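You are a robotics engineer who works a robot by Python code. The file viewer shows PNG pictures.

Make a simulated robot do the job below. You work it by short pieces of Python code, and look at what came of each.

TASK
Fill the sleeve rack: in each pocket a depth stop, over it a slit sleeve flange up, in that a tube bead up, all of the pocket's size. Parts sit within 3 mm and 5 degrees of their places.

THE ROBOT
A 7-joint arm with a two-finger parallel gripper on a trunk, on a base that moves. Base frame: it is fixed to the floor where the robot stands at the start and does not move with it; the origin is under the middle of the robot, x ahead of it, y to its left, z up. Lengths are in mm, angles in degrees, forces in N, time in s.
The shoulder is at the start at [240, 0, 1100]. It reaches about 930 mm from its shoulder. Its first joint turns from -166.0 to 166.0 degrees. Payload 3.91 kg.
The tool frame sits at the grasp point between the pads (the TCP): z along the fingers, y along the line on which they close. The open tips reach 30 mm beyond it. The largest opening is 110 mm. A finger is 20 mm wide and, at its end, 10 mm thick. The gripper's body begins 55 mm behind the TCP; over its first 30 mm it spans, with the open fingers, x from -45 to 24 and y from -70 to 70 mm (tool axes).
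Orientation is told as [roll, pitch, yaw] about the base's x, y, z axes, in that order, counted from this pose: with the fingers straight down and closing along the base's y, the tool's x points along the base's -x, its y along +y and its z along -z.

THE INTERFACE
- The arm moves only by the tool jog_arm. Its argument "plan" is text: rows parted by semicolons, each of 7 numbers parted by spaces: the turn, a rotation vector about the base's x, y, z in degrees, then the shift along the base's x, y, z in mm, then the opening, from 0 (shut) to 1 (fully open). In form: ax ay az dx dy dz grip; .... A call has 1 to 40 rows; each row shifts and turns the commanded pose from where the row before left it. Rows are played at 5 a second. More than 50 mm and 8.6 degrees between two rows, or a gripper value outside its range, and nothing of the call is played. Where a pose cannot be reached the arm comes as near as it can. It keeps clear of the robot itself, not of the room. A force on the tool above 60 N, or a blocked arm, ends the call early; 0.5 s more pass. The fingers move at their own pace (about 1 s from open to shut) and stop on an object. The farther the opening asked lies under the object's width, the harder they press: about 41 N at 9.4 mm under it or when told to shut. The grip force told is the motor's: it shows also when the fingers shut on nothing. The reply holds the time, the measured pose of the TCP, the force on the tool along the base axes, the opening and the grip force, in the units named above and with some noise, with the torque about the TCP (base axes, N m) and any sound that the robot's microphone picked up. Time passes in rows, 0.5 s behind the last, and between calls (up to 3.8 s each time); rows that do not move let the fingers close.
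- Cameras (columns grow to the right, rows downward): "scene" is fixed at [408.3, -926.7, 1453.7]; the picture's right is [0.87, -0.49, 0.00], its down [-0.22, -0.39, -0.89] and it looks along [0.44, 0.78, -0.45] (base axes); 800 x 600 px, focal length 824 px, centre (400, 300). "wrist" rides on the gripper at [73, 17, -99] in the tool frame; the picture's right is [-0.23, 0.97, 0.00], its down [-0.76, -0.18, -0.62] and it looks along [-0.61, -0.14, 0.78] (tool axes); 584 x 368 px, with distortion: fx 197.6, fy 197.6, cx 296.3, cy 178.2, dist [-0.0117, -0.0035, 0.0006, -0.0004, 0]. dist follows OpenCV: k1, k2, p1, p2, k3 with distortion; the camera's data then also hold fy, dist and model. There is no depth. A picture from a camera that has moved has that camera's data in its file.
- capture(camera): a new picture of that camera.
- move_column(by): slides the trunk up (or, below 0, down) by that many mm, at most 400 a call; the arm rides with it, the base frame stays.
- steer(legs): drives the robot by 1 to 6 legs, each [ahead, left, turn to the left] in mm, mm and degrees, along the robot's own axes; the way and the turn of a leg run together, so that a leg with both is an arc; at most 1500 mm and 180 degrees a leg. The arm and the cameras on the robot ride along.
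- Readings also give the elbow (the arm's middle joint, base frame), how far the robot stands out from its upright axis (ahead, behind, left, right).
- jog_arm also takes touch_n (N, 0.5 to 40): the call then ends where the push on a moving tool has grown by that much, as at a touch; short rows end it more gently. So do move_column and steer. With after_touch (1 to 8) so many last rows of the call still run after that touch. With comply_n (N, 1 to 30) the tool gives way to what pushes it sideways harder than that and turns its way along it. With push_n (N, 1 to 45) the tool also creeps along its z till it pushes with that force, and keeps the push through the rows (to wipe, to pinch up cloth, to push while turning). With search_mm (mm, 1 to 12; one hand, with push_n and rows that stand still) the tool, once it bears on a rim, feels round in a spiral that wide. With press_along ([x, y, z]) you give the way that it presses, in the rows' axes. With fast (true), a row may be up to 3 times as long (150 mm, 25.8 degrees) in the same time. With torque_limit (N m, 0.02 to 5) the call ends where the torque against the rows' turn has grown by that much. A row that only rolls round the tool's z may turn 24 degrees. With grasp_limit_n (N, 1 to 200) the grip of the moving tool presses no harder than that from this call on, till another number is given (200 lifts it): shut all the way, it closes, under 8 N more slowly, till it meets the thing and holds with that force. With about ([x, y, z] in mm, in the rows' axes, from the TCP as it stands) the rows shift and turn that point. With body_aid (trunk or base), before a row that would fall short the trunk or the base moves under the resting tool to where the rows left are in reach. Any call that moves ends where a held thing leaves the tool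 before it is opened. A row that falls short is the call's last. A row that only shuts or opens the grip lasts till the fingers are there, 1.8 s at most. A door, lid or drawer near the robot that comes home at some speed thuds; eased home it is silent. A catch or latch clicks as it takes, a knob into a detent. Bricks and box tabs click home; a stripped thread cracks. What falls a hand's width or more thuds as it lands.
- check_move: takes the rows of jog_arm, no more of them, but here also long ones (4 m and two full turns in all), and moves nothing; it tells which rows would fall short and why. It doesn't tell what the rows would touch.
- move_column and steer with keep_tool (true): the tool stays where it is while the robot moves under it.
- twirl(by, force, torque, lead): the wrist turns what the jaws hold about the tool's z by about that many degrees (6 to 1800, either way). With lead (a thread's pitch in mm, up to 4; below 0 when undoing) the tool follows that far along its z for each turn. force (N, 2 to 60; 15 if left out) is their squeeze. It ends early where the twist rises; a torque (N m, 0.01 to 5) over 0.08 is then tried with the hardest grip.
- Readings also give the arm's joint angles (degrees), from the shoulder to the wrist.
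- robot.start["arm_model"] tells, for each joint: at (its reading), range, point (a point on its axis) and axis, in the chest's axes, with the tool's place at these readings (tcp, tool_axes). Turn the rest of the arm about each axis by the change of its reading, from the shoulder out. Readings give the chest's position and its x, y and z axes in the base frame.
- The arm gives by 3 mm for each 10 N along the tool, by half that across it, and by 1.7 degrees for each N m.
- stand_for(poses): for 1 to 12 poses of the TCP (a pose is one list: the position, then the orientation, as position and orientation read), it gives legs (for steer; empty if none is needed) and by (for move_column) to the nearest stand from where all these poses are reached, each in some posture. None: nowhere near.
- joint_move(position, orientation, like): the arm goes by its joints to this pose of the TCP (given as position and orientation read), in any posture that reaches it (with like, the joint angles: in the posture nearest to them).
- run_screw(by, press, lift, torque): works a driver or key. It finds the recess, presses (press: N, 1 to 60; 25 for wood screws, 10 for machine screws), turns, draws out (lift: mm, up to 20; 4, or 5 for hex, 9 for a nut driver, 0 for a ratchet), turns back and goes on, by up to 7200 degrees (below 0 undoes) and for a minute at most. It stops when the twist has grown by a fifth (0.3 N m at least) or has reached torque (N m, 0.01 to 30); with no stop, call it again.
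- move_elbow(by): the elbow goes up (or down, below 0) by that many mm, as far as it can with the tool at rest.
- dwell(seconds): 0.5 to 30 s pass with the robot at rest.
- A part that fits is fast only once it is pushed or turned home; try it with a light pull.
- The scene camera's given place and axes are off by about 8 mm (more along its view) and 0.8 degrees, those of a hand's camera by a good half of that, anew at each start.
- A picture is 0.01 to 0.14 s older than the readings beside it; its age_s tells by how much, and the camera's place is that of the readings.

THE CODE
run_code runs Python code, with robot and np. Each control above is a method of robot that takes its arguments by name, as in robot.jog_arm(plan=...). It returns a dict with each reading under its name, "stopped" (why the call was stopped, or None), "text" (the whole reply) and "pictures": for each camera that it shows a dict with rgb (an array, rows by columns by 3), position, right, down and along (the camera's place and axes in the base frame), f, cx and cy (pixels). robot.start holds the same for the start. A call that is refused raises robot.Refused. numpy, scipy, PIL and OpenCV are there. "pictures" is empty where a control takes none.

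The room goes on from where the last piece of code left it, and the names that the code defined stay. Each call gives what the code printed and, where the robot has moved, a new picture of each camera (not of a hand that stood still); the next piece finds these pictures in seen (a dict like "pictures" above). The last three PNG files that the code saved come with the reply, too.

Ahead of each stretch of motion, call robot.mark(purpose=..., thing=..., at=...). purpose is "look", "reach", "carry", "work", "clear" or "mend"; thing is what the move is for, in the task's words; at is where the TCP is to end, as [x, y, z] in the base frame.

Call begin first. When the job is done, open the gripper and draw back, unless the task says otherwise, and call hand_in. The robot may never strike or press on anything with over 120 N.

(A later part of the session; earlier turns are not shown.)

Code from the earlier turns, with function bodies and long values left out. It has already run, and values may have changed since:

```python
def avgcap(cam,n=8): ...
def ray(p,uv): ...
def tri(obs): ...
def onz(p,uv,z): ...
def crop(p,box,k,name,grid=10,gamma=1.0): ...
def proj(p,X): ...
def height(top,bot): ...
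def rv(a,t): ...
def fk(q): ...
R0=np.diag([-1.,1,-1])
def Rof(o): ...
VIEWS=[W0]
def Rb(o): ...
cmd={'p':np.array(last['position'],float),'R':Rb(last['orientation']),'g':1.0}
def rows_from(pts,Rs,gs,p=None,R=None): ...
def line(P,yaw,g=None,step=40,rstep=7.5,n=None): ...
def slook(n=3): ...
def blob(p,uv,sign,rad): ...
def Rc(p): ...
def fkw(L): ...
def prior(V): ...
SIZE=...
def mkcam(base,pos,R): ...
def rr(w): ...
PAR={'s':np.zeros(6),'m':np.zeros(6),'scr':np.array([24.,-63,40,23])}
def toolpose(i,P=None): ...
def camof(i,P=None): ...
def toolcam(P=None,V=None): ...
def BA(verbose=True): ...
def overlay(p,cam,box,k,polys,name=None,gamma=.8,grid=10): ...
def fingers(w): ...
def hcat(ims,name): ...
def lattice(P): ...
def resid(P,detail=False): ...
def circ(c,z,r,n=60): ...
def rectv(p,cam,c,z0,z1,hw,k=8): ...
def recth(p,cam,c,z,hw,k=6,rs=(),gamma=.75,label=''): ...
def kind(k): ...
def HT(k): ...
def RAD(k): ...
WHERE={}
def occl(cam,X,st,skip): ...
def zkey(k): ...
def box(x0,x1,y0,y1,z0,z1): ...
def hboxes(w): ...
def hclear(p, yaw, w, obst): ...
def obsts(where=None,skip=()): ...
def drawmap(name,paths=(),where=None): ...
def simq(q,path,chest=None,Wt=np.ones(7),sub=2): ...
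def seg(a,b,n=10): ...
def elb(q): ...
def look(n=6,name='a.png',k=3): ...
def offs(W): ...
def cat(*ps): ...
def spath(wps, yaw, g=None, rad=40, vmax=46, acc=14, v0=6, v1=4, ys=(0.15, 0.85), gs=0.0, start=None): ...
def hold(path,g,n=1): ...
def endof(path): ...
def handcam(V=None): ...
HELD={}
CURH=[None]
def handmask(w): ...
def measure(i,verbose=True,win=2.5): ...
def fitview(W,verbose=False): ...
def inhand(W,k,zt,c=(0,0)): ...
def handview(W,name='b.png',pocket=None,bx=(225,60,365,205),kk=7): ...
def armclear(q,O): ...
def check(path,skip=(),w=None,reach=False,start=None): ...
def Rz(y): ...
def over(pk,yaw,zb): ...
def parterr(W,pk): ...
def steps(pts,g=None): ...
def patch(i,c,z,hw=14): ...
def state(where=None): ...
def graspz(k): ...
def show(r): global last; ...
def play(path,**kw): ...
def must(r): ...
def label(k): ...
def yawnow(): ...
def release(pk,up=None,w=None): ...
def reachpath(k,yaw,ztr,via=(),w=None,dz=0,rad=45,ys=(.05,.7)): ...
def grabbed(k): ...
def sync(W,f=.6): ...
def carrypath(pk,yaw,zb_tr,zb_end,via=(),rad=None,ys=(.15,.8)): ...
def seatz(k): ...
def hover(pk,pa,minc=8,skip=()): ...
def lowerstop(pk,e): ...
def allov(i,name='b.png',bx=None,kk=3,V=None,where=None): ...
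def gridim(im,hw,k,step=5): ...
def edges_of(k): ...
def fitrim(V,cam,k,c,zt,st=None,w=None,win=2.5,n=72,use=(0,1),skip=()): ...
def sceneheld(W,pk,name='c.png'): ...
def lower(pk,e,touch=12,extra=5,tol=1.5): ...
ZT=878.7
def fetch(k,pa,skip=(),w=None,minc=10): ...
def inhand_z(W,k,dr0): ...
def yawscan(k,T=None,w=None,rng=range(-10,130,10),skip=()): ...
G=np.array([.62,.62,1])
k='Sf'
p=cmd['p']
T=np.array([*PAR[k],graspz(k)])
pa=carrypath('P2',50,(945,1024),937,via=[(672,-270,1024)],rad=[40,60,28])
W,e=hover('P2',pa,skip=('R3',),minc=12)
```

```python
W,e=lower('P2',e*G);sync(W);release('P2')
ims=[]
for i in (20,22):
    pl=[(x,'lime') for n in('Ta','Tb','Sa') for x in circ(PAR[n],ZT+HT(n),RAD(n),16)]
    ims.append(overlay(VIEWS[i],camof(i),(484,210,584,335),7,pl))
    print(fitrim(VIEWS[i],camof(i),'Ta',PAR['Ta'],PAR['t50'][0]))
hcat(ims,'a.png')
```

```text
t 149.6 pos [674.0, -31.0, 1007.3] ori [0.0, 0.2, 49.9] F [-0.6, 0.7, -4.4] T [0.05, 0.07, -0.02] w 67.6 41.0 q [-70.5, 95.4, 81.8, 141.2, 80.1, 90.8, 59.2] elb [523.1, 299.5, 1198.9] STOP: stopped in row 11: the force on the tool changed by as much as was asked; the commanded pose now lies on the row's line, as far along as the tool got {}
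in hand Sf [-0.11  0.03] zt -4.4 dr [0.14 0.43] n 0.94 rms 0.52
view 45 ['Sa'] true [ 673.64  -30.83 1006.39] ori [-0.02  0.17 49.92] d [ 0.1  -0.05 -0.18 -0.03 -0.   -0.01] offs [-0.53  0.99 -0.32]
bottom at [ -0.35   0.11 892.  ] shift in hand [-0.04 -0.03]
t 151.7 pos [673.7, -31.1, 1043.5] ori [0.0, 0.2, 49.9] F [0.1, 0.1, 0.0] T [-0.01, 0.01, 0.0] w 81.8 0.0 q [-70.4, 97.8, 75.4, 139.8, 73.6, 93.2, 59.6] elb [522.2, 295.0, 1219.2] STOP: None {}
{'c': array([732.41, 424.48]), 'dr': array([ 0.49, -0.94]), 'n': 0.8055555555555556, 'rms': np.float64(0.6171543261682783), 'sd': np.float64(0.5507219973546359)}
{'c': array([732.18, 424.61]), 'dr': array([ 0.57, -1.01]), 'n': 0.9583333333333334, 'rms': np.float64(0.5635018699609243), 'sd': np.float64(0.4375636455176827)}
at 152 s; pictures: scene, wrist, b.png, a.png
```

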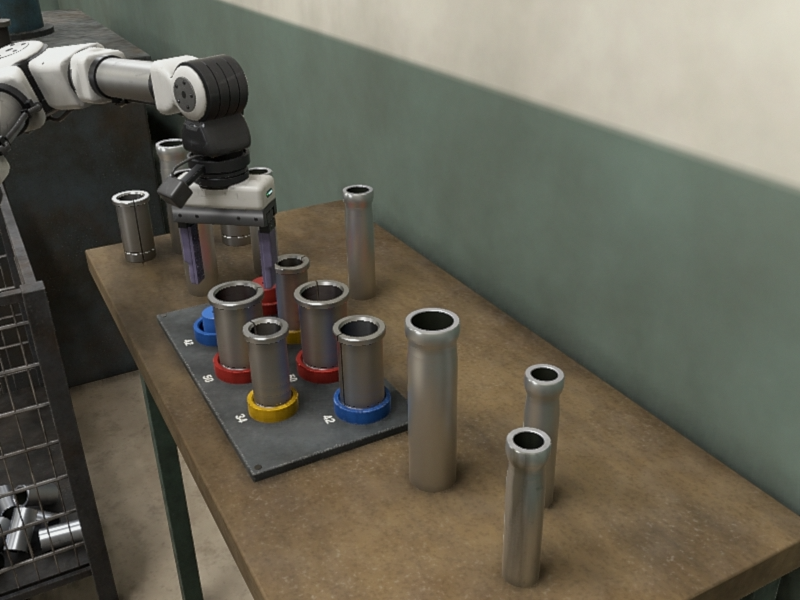

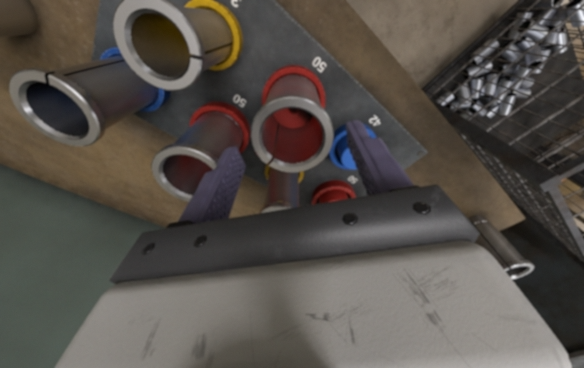

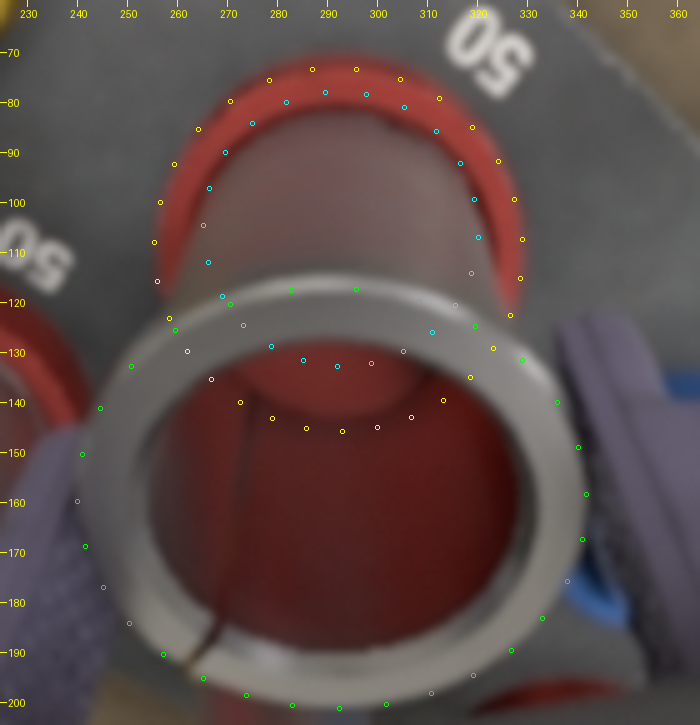

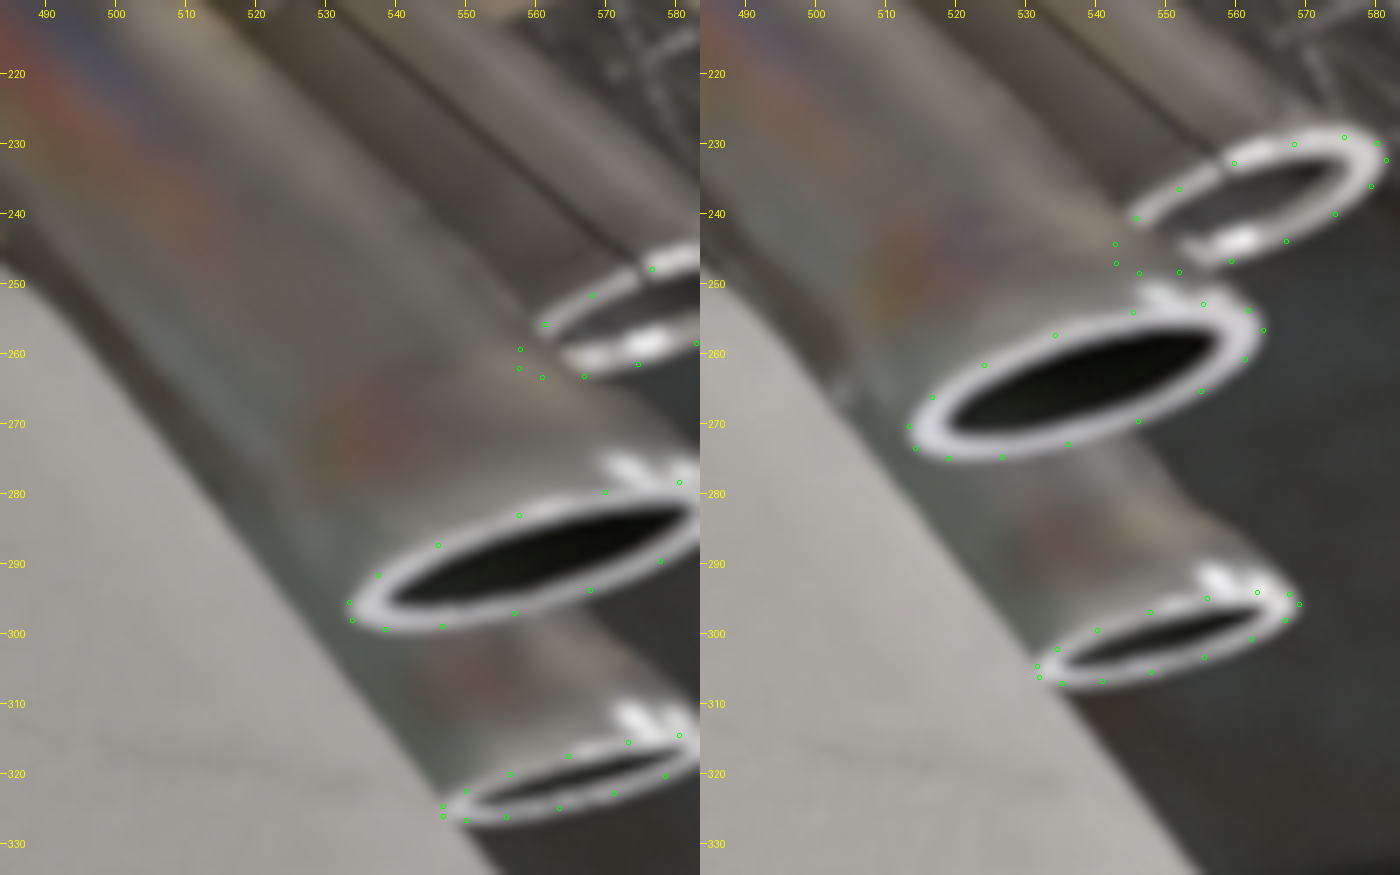

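```python
W=look(name=None);fitview(W)
def seated(W=None,names=None):
    # rim of each placed top part against its pocket
    V=W or slook(4);cam=camof(W['id'] if W else 's');st=state(WHERE);out={}
    for k,pk in WHERE.items():
        if pk=='hand' or k[0] not in 'ST' or (k[0]=='S' and any(t[0]=='T' and q==pk for t,q in WHERE.items())): continue
        z=PAR[zkey(k)][0]+(12 if k[0]=='S' else 48)
        CURH[0]=W.get('held') if W else None
        f=fitrim(V,cam,k,PAR[pk],z,st,W['read']['grip_width'] if W else None);CURH[0]=None
        if f and f['n']>.35: print(' ',k,pk,f['c']-PAR[pk],'dr',f['dr'],'n %.2f'%f['n']);out[pk]=f
    return out
seated(W);print('scene');seated()
k='Ta';p=cmd['p'];T=np.array([*PAR[k],graspz(k)])
pa=spath([[p[0]+5,p[1]+30,1095],[698,170,1130],[T[0],T[1],1135],T],50,g=70/110,rad=[35,60,28],gs=.1)
W=fetch(k,pa,skip=('Sf',))
pa=carrypath('P2',50,(1088,1032),1012,via=[(700,190,1090)],rad=[70,50,18]);check(pa,skip=('Sf',),reach=True)
pb=carrypath('P2',50,(1020,1030),1012,via=[(612,260,1025)],rad=[30,80,18]);check(pb,skip=('Sf',),reach=True);drawmap('a.png',[pa[0],pb[0]])
```

```text
view 46 [] true [ 673.02  -31.12 1043.78] ori [ 0.    0.2  49.87] d [0. 0. 0. 0. 0. 0.] offs [-0.83  0.11 -0.73]
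  Sd P4 [-0.79  0.89] dr [-0.24  0.32] n 0.98
  Sg P5 [0.19 1.4 ] dr [0.14 0.71] n 0.55
  Se P1 [0.1  0.98] dr [-0.17  0.42] n 0.85
  Sf P2 [-0.05  0.49] dr [0.13 0.48] n 0.94
scene
  Sd P4 [ 0.02 -0.22] dr [-0.34  0.32] n 0.94
  Sg P5 [ 0.41 -0.08] dr [-0.09  0.4 ] n 0.94
  Sc P6 [0.23 0.04] dr [-0.33  0.02] n 0.89
  Se P1 [ 0.41 -0.18] dr [-0.02  0.32] n 0.97
  Sf P2 [ 0.39 -0.04] dr [-0.19  0.41] n 0.98
rows 17 hand (26.3, 'Sg', 0) part (999,) arm 137 at 16 q_end [-91.  91.  73.  82.  92. 107. 140.] elb [ 398.  333. 1177.] limit margin [71. 25. 73.  8. 72.  3. 32.]
every row is in reach
t 156.6 pos [732.9, 423.0, 1075.0] ori [0.0, 0.2, 50.0] F [-1.2, 1.0, -0.7] T [0.0, 0.0, 0.0] w 53.3 41.2 q [-92.8, 99.4, 83.4, 81.9, 81.4, 97.8, 140.2] elb [388.8, 327.0, 1225.1] STOP: None {}
in hand Ta [ 1.75 -0.01] zt -5.6 dr [0.46 0.46] n 1.00 rms 0.29
view 47 ['Sa'] true [ 732.27  424.15 1074.66] ori [-0.02  0.16 49.92] d [-1.07  0.88  0.25  0.02  0.02 -0.01] offs [-0.2  -0.51  0.96]
in hand Ta [ 1.92 -0.06] zt -5.8 dr [0.52 0.51] n 1.00 rms 0.30
rows 19 hand (59.3, 'Sa', 0) part (17.8, 'Tb', 11) arm 188 at 0 q_end [-85. 129.  59. 126.  42.  87.  79.] elb [ 428.  234. 1405.] limit margin [69. -5. 64. 21. 83.  1. 26.]
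would fall short: row 7, 8 (row 7: the arm would meet the robot's body; short by 24.0 mm and 0.0 degrees; another posture of the arm reaches the last pose; with body_aid the robot looks for a place from which the rows are in reach)
rows 19 hand (59.3, 'Sa', 0) part (22.7, 'Sa', 4) arm 189 at 0 q_end [-87. 132.  59. 126.  40.  85.  81.] elb [ 418.  224. 1417.] limit margin [54. -8. 64. 21. 83.  6. 29.]
every row is in reach
at 157 s; pictures: scene, wrist, c.png, a.png
```

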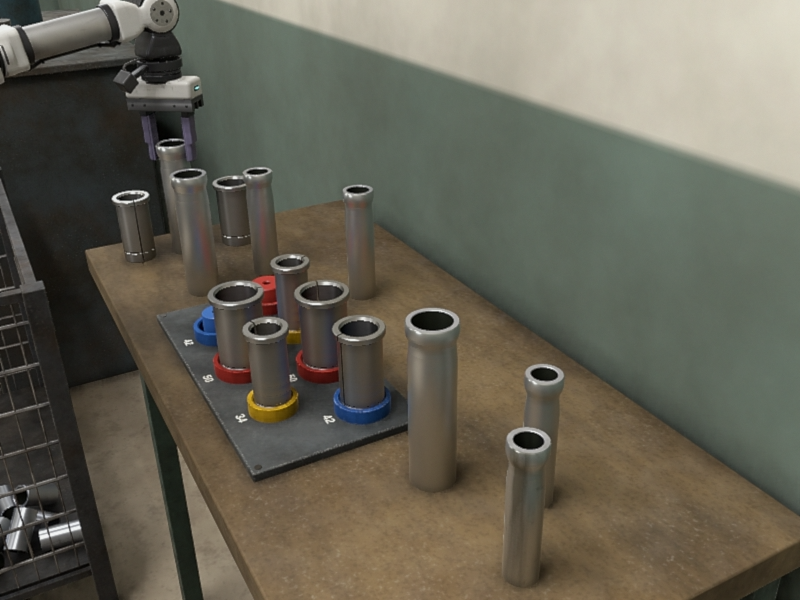

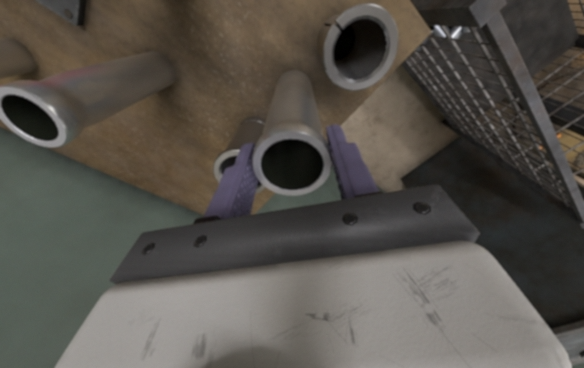

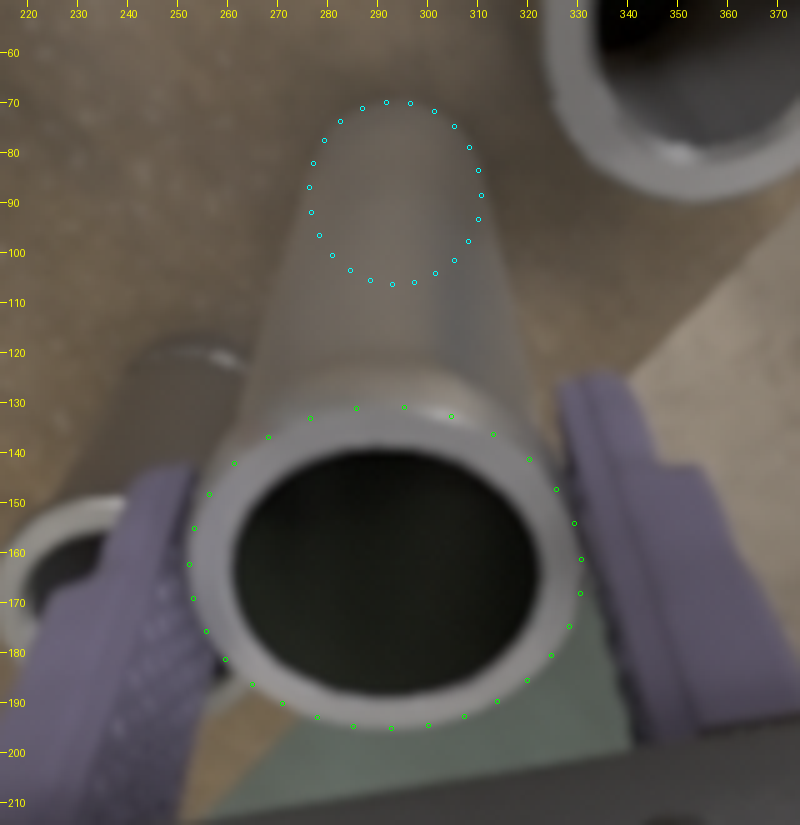

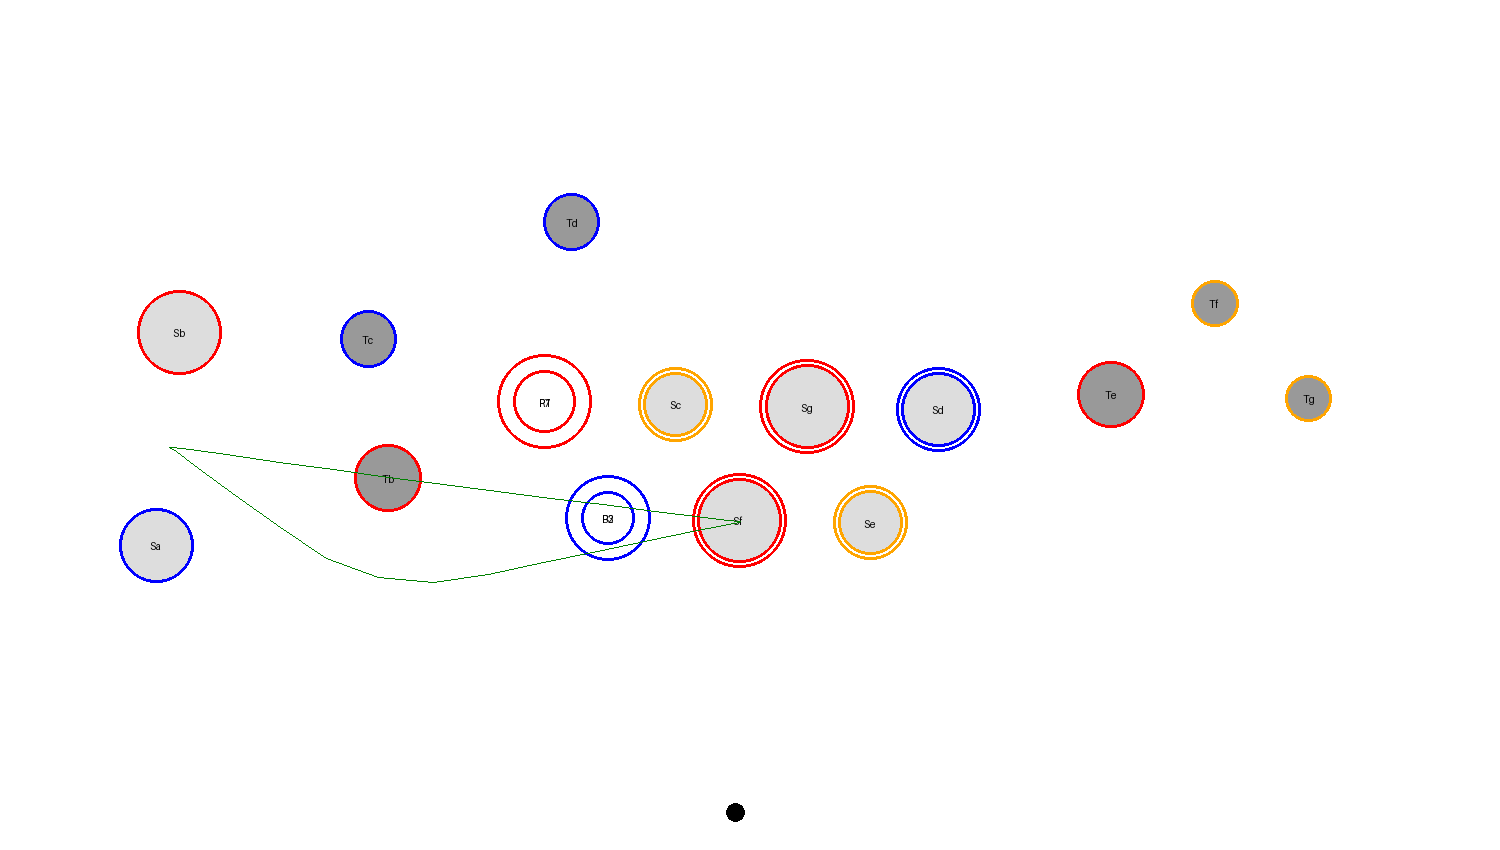

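```python
def carrypath(pk,yaw,zb_tr,zb_end,via=(),rad=None,ys=(.15,.8),vmax=46):
    k=HELD['k'];T=over(pk,yaw,zb_end);p=cmd['p'];h=HT(k)-HELD['zt']
    z0,z1=(zb_tr,zb_tr) if np.isscalar(zb_tr) else zb_tr
    wps=[[p[0],p[1],z0+h]]+[[v[0],v[1],(v[2] if len(v)>2 else z0)+h] for v in via]+[[T[0],T[1],z1+h],T]
    return spath(wps,yaw,rad=rad or [30]+[60]*len(via)+[30],ys=ys,vmax=vmax)
def handview(W,name='b.png',pocket=None,bx=(225,50,365,205),kk=7):
    H=W['held'];k=H['k'];r=SIZE[k]/2;rb=r+(5 if k[0]=='S' else -.4)
    pl=[(x,'lime') for x in circ(H['c'],H['zt'],RAD(k)-.3,30)]+[(x,'cyan') for x in circ(H['c'],H['zt']-HT(k),rb,24)]
    if pocket:
        p,R=toolpose(W['id']);z,ro=(PAR['ring'][0],RAD(pocket)) if k[0]!='T' else (PAR['sl'][0]+12,r+8.5)
        pl+=[(R0@R.T@(x-p),'yellow') for x in circ(PAR[pocket],z,ro,30)]
    return overlay(W,handcam(W),bx,kk,pl,name)
pb=carrypath('P2',50,(1010,1030),1013,via=[(612,270,1018)],rad=[35,80,18],vmax=40)
W,e=hover('P2',pb,skip=('Sf',),minc=12);S=sceneheld(W,'P2','c.png');seated(W)
```

```text
rows 20 hand (59.3, 'Sa', 0) part (20.7, 'Sa', 4) arm 188 at 0 q_end [-86. 132.  59. 126.  40.  85.  81.] elb [ 418.  225. 1416.] limit margin [54. -8. 64. 21. 83.  7. 29.]
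every row is in reach
t 161.1 pos [671.8, -34.2, 1207.2] ori [0.1, 0.2, 50.0] F [-0.7, 0.0, -8.1] T [-0.05, 0.02, -0.01] w 53.3 41.1 q [-74.0, 115.8, 56.3, 125.8, 49.1, 98.5, 67.4] elb [485.6, 266.0, 1334.8] STOP: None {}
in hand Ta [ 2.19 -0.19] zt -5.8 dr [0.41 0.56] n 1.00 rms 0.26
view 48 ['P1', 'P3', 'P4', 'P5'] true [ 672.53  -33.58 1207.47] ori [-0.02  0.19 49.98] d [ 0.22 -0.09  0.14 -0.01 -0.02  0.  ] offs [ 0.09 -0.84 -1.37]
err [  -0.01   -1.28 1011.62]
  Sd P4 [ 0.51 -0.46] dr [0.04 0.37] n 0.97
  Sg P5 [1.14 0.11] dr [0.19 0.46] n 1.00
  Se P1 [ 1.19 -0.27] dr [-0.22  1.62] n 0.99
  Sf P2 [ 0.44 -0.01] dr [-0.15  0.89] n 0.38
at 161 s; pictures: scene, wrist, a.png, b.png, c.png
```

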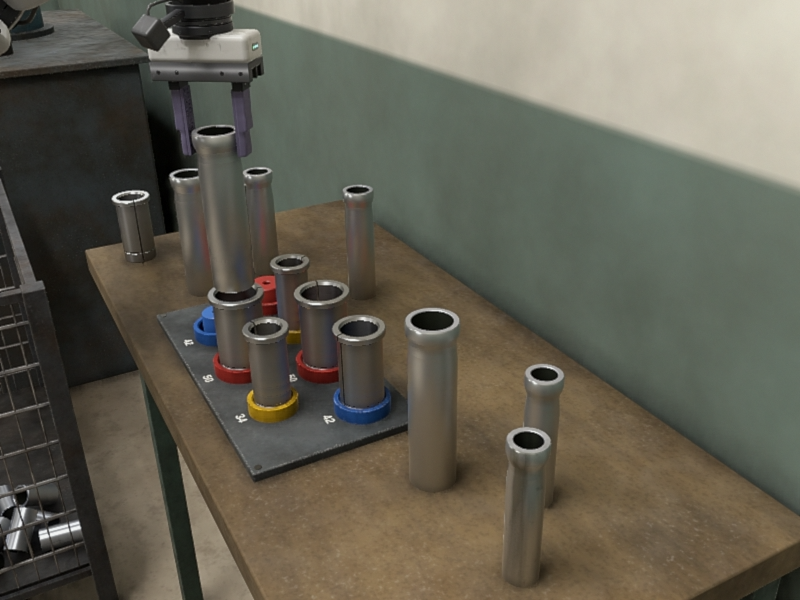

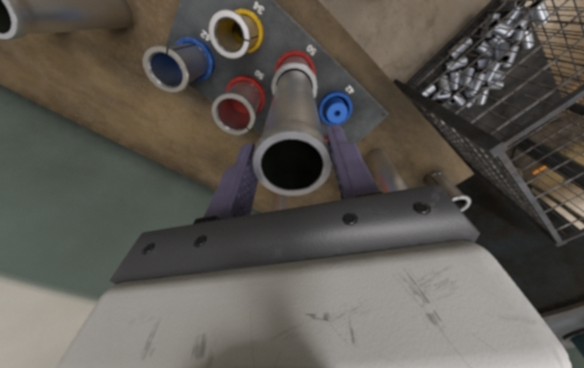

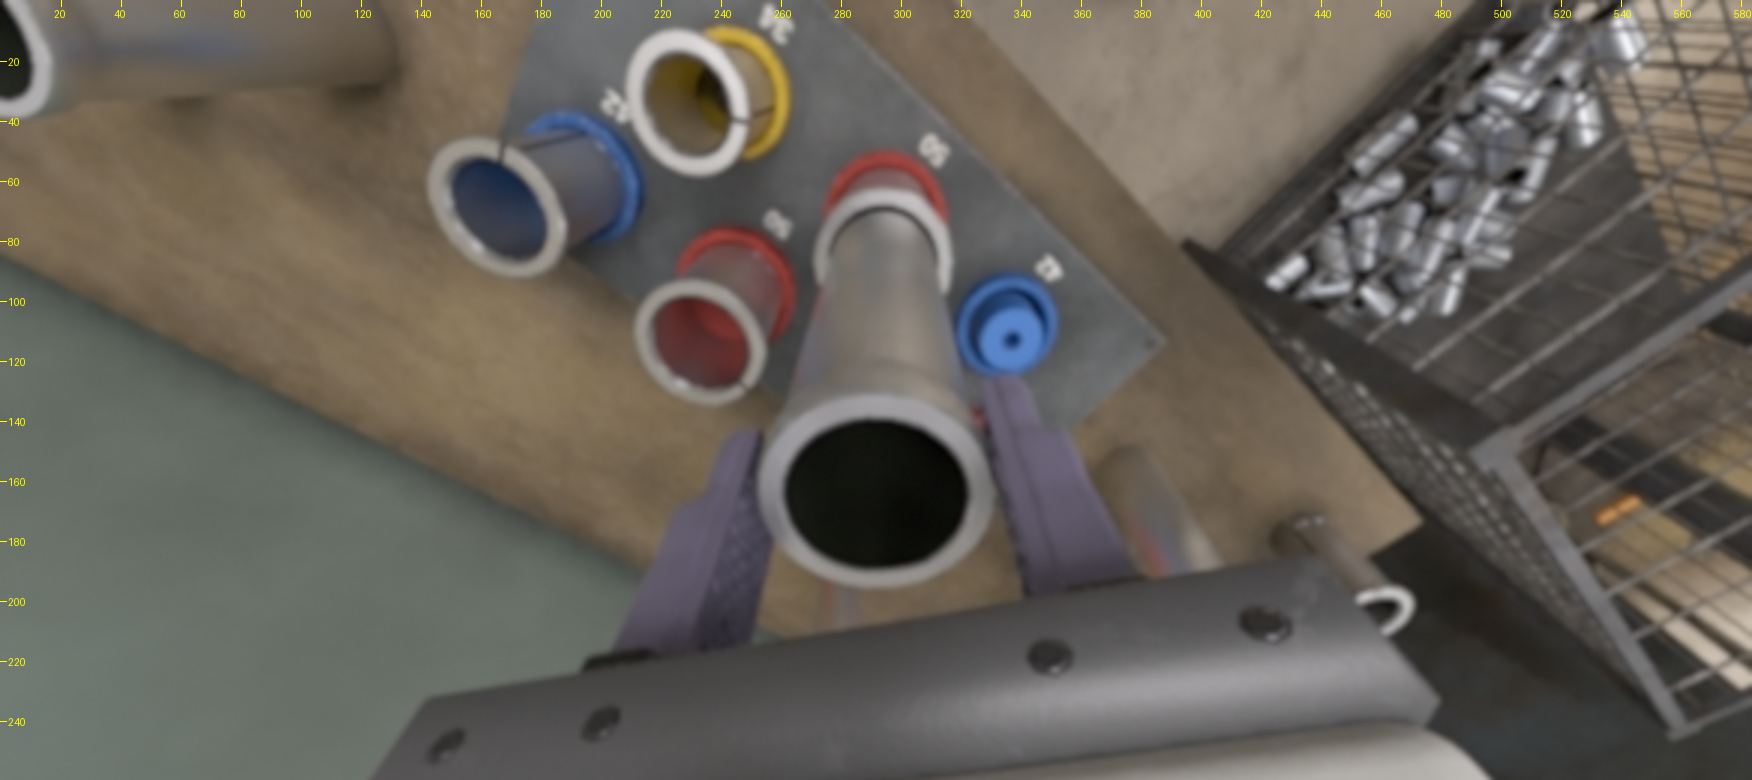

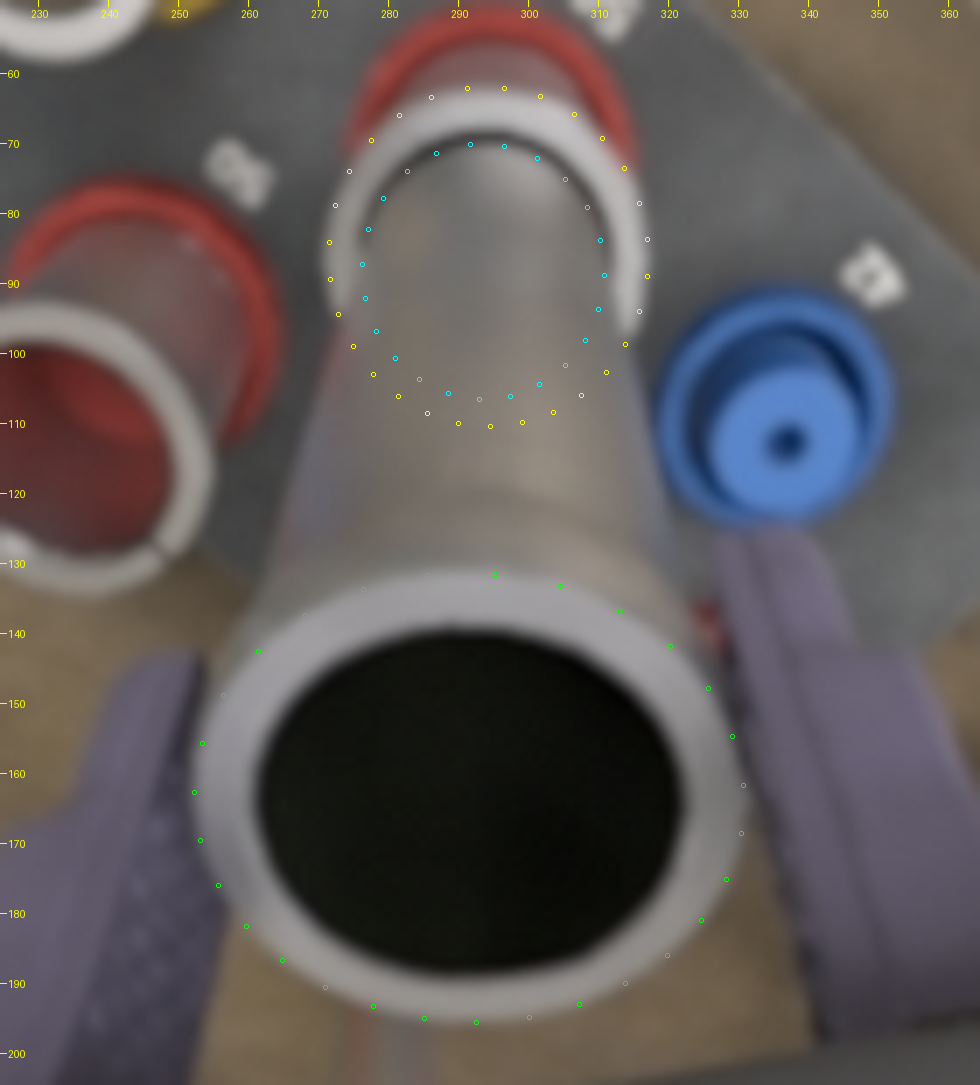

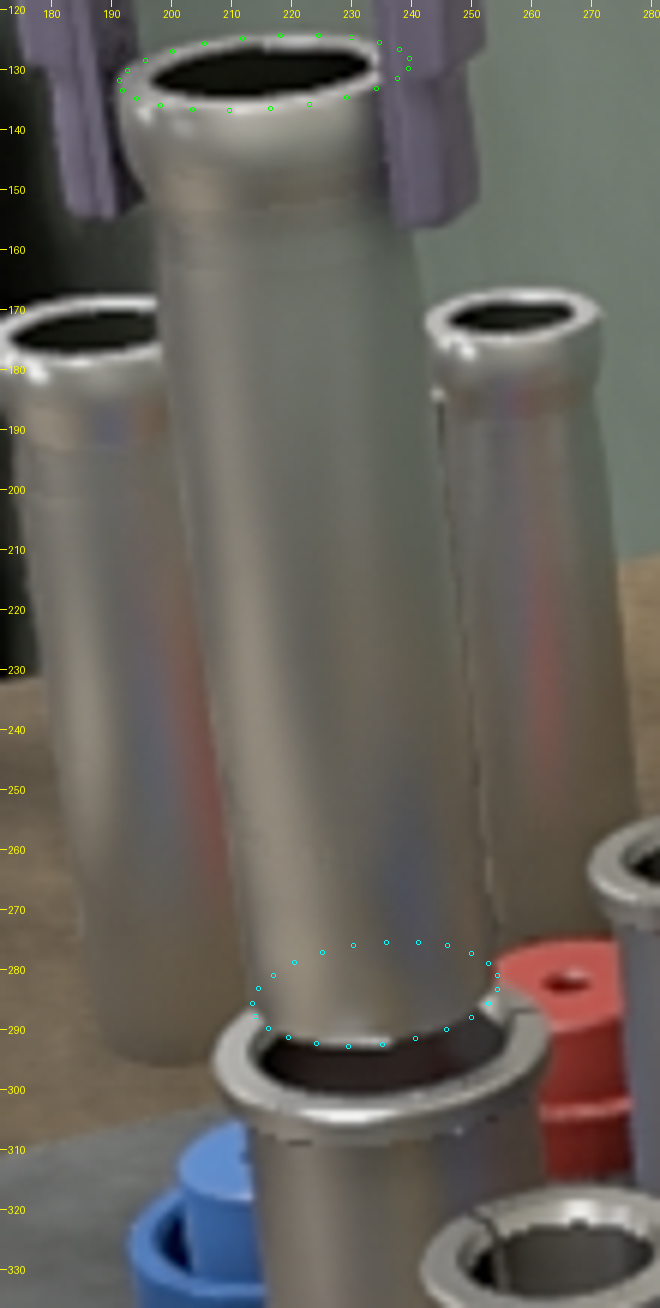

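```python
W,e=lower('P2',(e-[.4,0,0])*G,touch=14,tol=2);S=sceneheld(W,'P2')
```

```text
t 165.3 pos [674.0, -32.8, 1120.8] ori [0.1, 0.2, 50.0] F [-0.8, 0.0, 2.0] T [-0.06, -0.04, 0.0] w 53.3 41.0 q [-72.1, 107.6, 65.6, 134.4, 60.3, 94.1, 63.2] elb [508.8, 286.1, 1284.1] STOP: None {}
in hand Ta [ 2.16 -0.13] zt -5.8 dr [0.44 0.56] n 1.00 rms 0.28
view 49 ['P1', 'P3'] true [ 674.08  -32.58 1121.94] ori [ 0.13  0.14 49.95] d [ 0.1  -0.06  0.06 -0.   -0.01  0.  ] offs [ 1.39 -0.63  3.11]
bottom at [  1.21   0.21 926.09] shift in hand [-0.02  0.06]
at 165 s; pictures: scene, wrist, b.png, c.png
```

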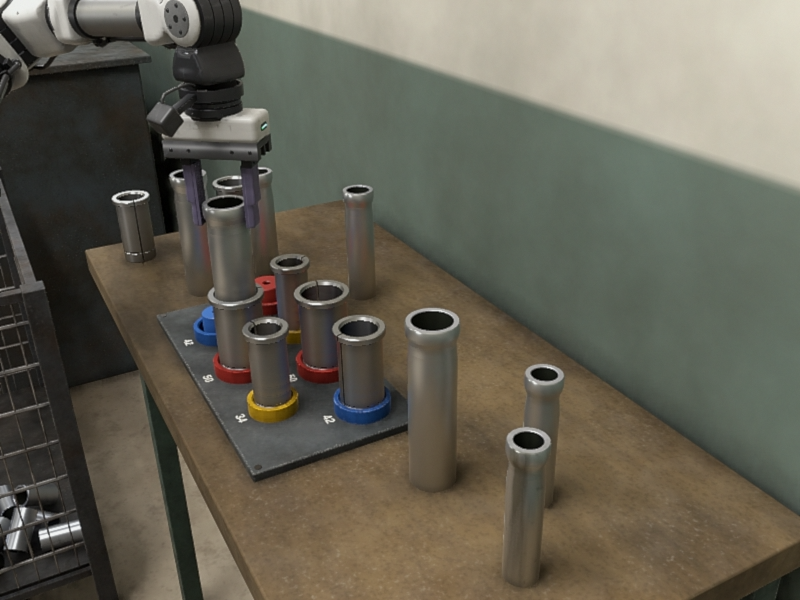

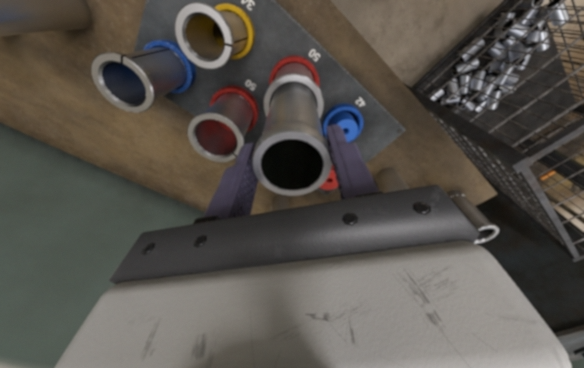

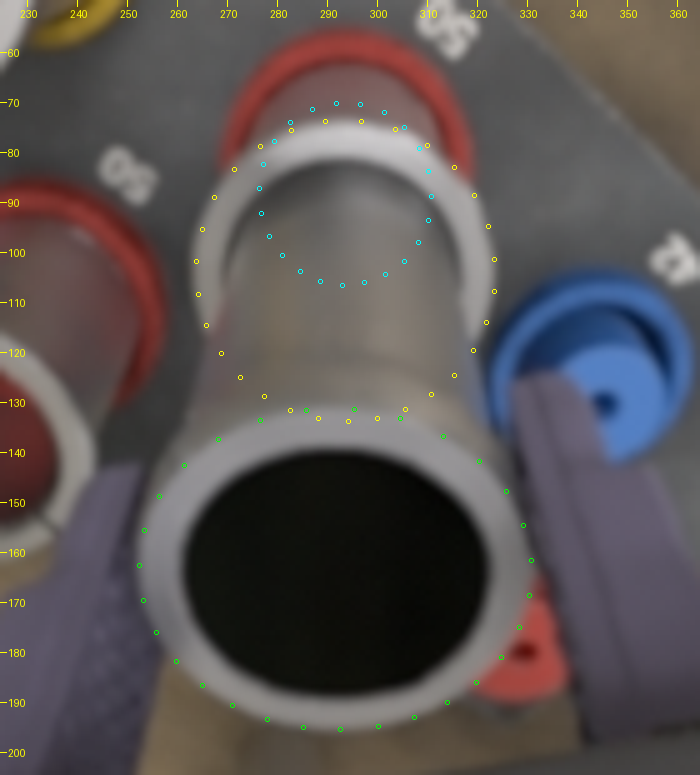

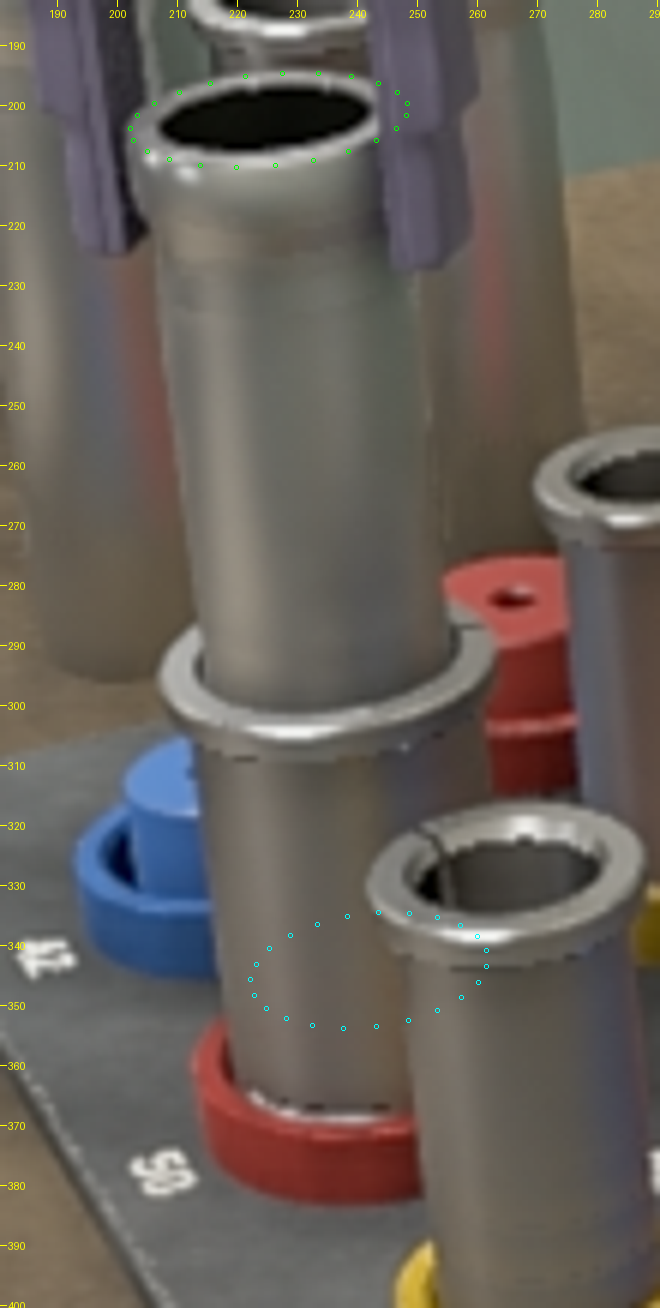

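```python
release('P2',up=42)
k='Sa';o=yawscan(k);p=cmd['p'];T=np.array([*PAR[k],graspz(k)])
pa=spath([[p[0],p[1]+25,1172],[660,300,1125],[T[0],T[1],1085],T],50,g=76/110,rad=[15,60,45],gs=.1)
W=fetch(k,pa,skip=('Ta',))
pa=carrypath('P3',50,(935,962),937,via=[(596,250,958)],rad=[35,100,22])
W,e=hover('P3',pa,skip=('B2',),minc=15);S=sceneheld(W,'P3','a.png')
```

```text
t 167.7 pos [675.1, -33.0, 1160.3] ori [0.2, 0.2, 50.0] F [-0.1, -0.8, 0.6] T [0.0, 0.02, 0.01] w 67.4 0.0 q [-71.7, 109.7, 60.6, 130.5, 55.5, 97.7, 64.0] elb [503.7, 276.5, 1300.0] STOP: None {}
Sa [(-10, 106), (0, 106), (10, 109), (20, 108), (30, 104), (40, 96), (50, 91), (60, 87), (70, 85), (80, 85), (90, 76), (100, 69), (110, 67), (120, 62)]
rows 17 hand (21.0, 'Tb', 9) part (999,) arm 142 at 16 q_end [-104.   81.   76.   94.   98.  104.  142.] elb [ 319.  326. 1117.] limit margin [60. 15. 71. 16. 66.  1. 30.]
every row is in reach
t 172.6 pos [654.7, 433.7, 995.7] ori [0.0, 0.2, 50.0] F [1.1, -0.8, -0.1] T [-0.05, -0.12, 0.05] w 59.5 41.2 q [-105.3, 92.5, 86.8, 93.7, 87.2, 93.2, 141.8] elb [311.2, 325.3, 1177.1] STOP: None {}
in hand Sa [-0.03 -0.01] zt -6.6 dr [0.32 0.41] n 0.93 rms 0.56
view 50 [] true [654.58 434.2  995.67] ori [ 0.02  0.17 49.98] d [0. 0. 0. 0. 0. 0.] offs [ 0.76 -0.99  0.97]
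in hand Sa [-0.03 -0.01] zt -6.6 dr [0.32 0.41] n 0.93 rms 0.56
rows 14 hand (27.2, 'Tb', 6) part (27.7, 'P3', 13) arm 110 at 13 q_end [-90. 106.  78. 136.  71.  87.  83.] elb [ 407.  316. 1267.] limit margin [50. 18. 61. 11. 78. 18. 30.]
every row is in reach
t 175.8 pos [676.6, 74.4, 1052.3] ori [0.0, 0.3, 49.8] F [-0.1, -0.1, -5.5] T [-0.02, 0.05, -0.01] w 59.5 41.2 q [-89.5, 105.9, 77.9, 135.9, 70.2, 86.8, 82.9] elb [410.7, 317.1, 1266.7] STOP: None {}
in hand Sa [ 0.02 -0.  ] zt -6.6 dr [0.36 0.6 ] n 0.92 rms 0.55
view 51 ['P3'] true [ 677.41   73.78 1052.68] ori [ 0.03  0.24 49.87] d [ 0.06 -0.01  0.01 -0.   -0.    0.  ] offs [ 1.71  0.11 -0.9 ]
err [  1.39  -0.19 936.1 ]
at 176 s; pictures: scene, wrist, c.png, b.png, a.png
```

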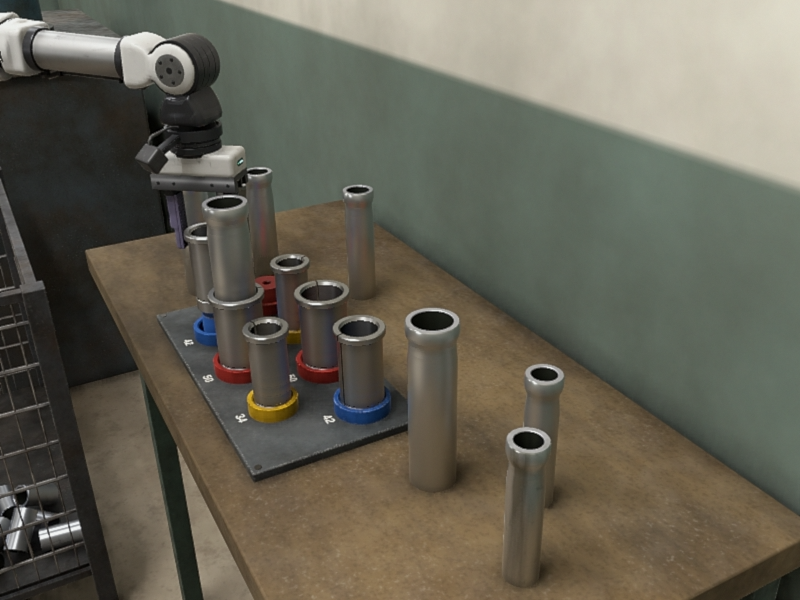

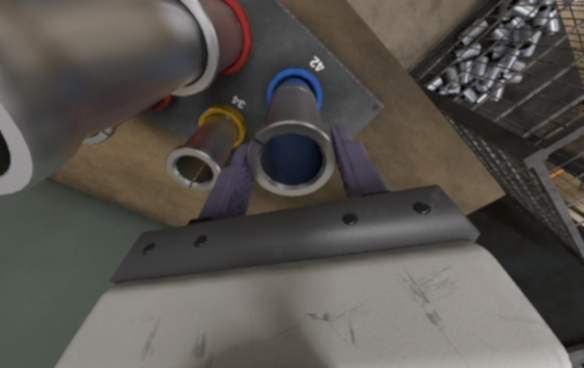

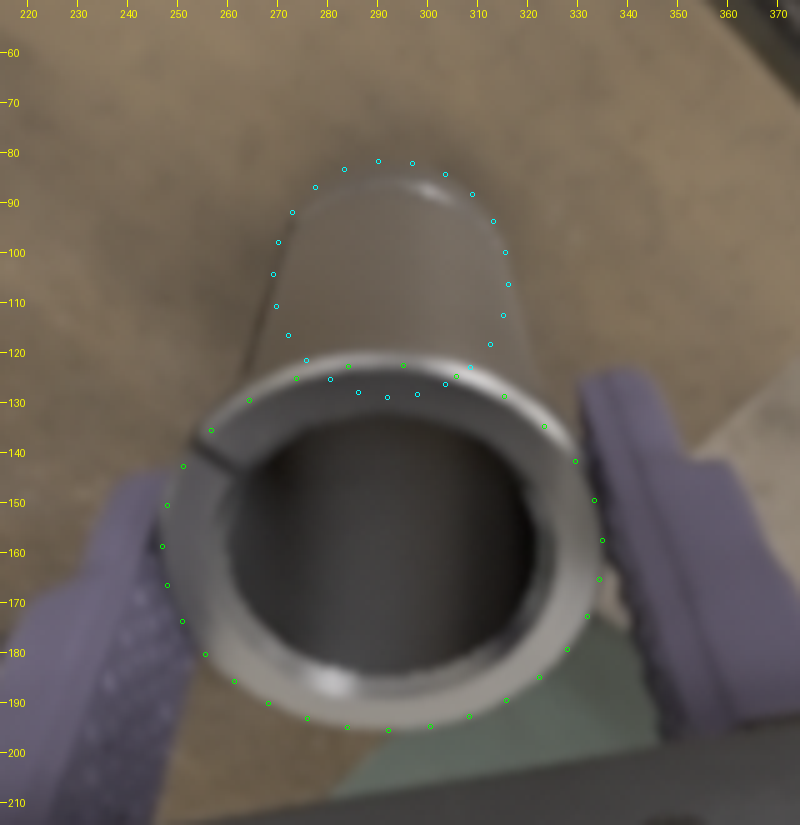

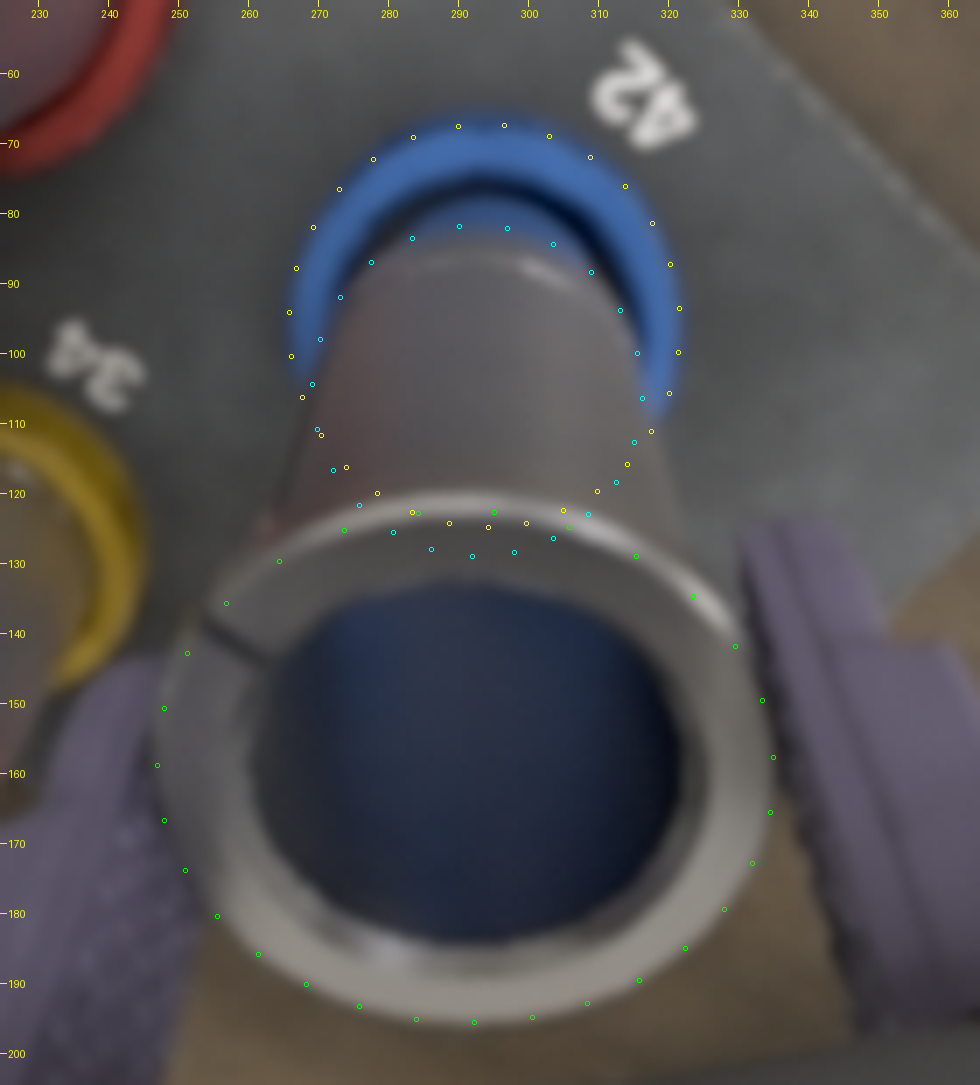

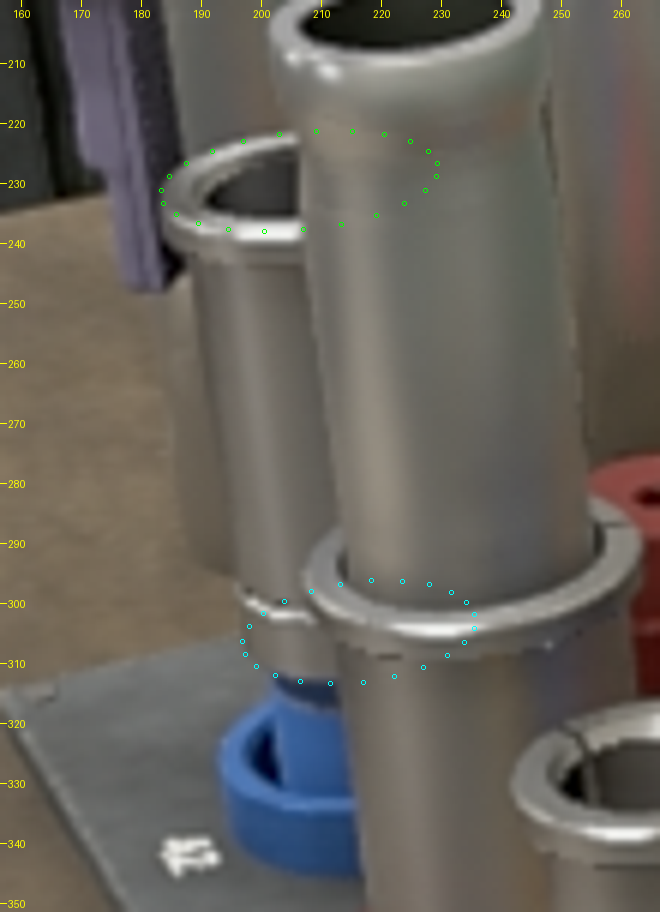

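```python
o=yawscan('P3',T=over('P3',50,890),w=74,rng=[50]);assert o[0][1]>15
W,e=lower('P3',e*G,tol=1.8);sync(W);release('P3')
k='Tc';p=cmd['p'];T=np.array([*PAR[k],graspz(k)])
pa=spath([[p[0]+14,p[1]+18,1105],[T[0],T[1],1118],T],50,g=62/110,rad=[45,30],gs=.1)
W=fetch(k,pa,skip=('Sa',),w=70)
pa=carrypath('P3',50,(965,1032),1013,via=[(785,160,1020)],rad=[45,70,18],vmax=40)
W,e=hover('P3',pa,skip=('Sa',),minc=15);S=sceneheld(W,'P3','a.png');fs=seated(W)
```

```text
P3 [(50, 28)]
t 178.8 pos [676.5, 72.8, 1007.3] ori [0.0, 0.2, 50.0] F [0.7, -0.2, -5.9] T [-0.02, -0.01, 0.01] w 59.5 41.0 q [-88.9, 103.3, 85.1, 137.9, 77.3, 83.4, 81.5] elb [412.7, 319.7, 1245.5] STOP: stopped in row 11: the force on the tool changed by as much as was asked; the commanded pose now lies on the row's line, as far along as the tool got {}
in hand Sa [0.07 0.08] zt -6.6 dr [0.38 0.94] n 0.85 rms 0.59
view 52 [] true [ 676.42   73.95 1007.47] ori [ 0.02  0.16 49.97] d [0. 0. 0. 0. 0. 0.] offs [ 1.58  0.17 -0.07]
bottom at [  0.48   0.2  890.89] shift in hand [0.05 0.09]
t 180.6 pos [675.4, 74.1, 1045.4] ori [0.0, 0.2, 50.0] F [-0.6, -0.3, 0.0] T [-0.02, -0.01, -0.02] w 73.5 0.0 q [-89.6, 105.3, 78.9, 136.6, 71.3, 86.3, 82.5] elb [406.0, 317.9, 1262.3] STOP: None {}
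rows 13 hand (15.9, 'Tb', 5) part (999,) arm 114 at 0 q_end [-81. 101.  86.  94.  79.  93. 117.] elb [ 462.  315. 1232.] limit margin [74. 17. 61. 12. 85. 18. 55.]
every row is in reach
t 184.3 pos [818.5, 264.6, 1053.3] ori [0.1, 0.2, 50.0] F [0.2, -0.5, 0.0] T [-0.05, 0.0, -0.01] w 45.7 41.0 q [-80.7, 100.4, 85.6, 93.7, 79.1, 93.8, 116.6] elb [462.2, 314.2, 1229.0] STOP: None {}
in hand Tc [ 0.19 -0.03] zt -4.4 dr [0.21 0.43] n 0.99 rms 0.30
view 53 [] true [ 819.16  264.96 1053.17] ori [ 0.06  0.22 49.98] d [0. 0. 0. 0. 0. 0.] offs [ 0.21 -0.37 -0.53]
in hand Tc [ 0.19 -0.03] zt -4.4 dr [0.21 0.43] n 0.99 rms 0.30
rows 12 hand (54.9, 'Tb', 0) part (50.0, 'Sf', 11) arm 129 at 0 q_end [-91. 113.  60. 125.  54.  98.  87.] elb [ 399.  295. 1320.] limit margin [73. 10. 62. 22. 86. 13. 55.]
every row is in reach
t 187.1 pos [674.6, 73.3, 1186.1] ori [0.1, 0.2, 50.0] F [0.7, 0.1, -6.1] T [-0.02, 0.04, 0.02] w 45.7 41.3 q [-88.9, 110.5, 59.2, 125.3, 54.8, 101.0, 84.8] elb [409.8, 302.1, 1307.2] STOP: None {}
in hand Tc [ 0.3  -0.06] zt -4.4 dr [0.21 0.44] n 1.00 rms 0.28
view 54 ['P6'] true [ 674.49   73.68 1186.58] ori [ 0.1   0.18 49.96] d [ 0.13 -0.01  0.05 -0.   -0.01  0.  ] offs [-1.06  0.16 -0.83]
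err [  -1.55    0.   1012.17]
  Sd P4 [-0.06 -0.05] dr [-0.12  0.39] n 0.63
  Sg P5 [ 0.86 -0.15] dr [-0.19  0.43] n 0.60
  Sc P6 [0.87 0.02] dr [0.09 0.43] n 1.00
  Ta P2 [0.54 0.31] dr [0.05 0.31] n 0.92
  Sa P3 [-0.24  0.22] dr [0.03 0.66] n 0.40
at 187 s; pictures: scene, wrist, c.png, b.png, a.png
```

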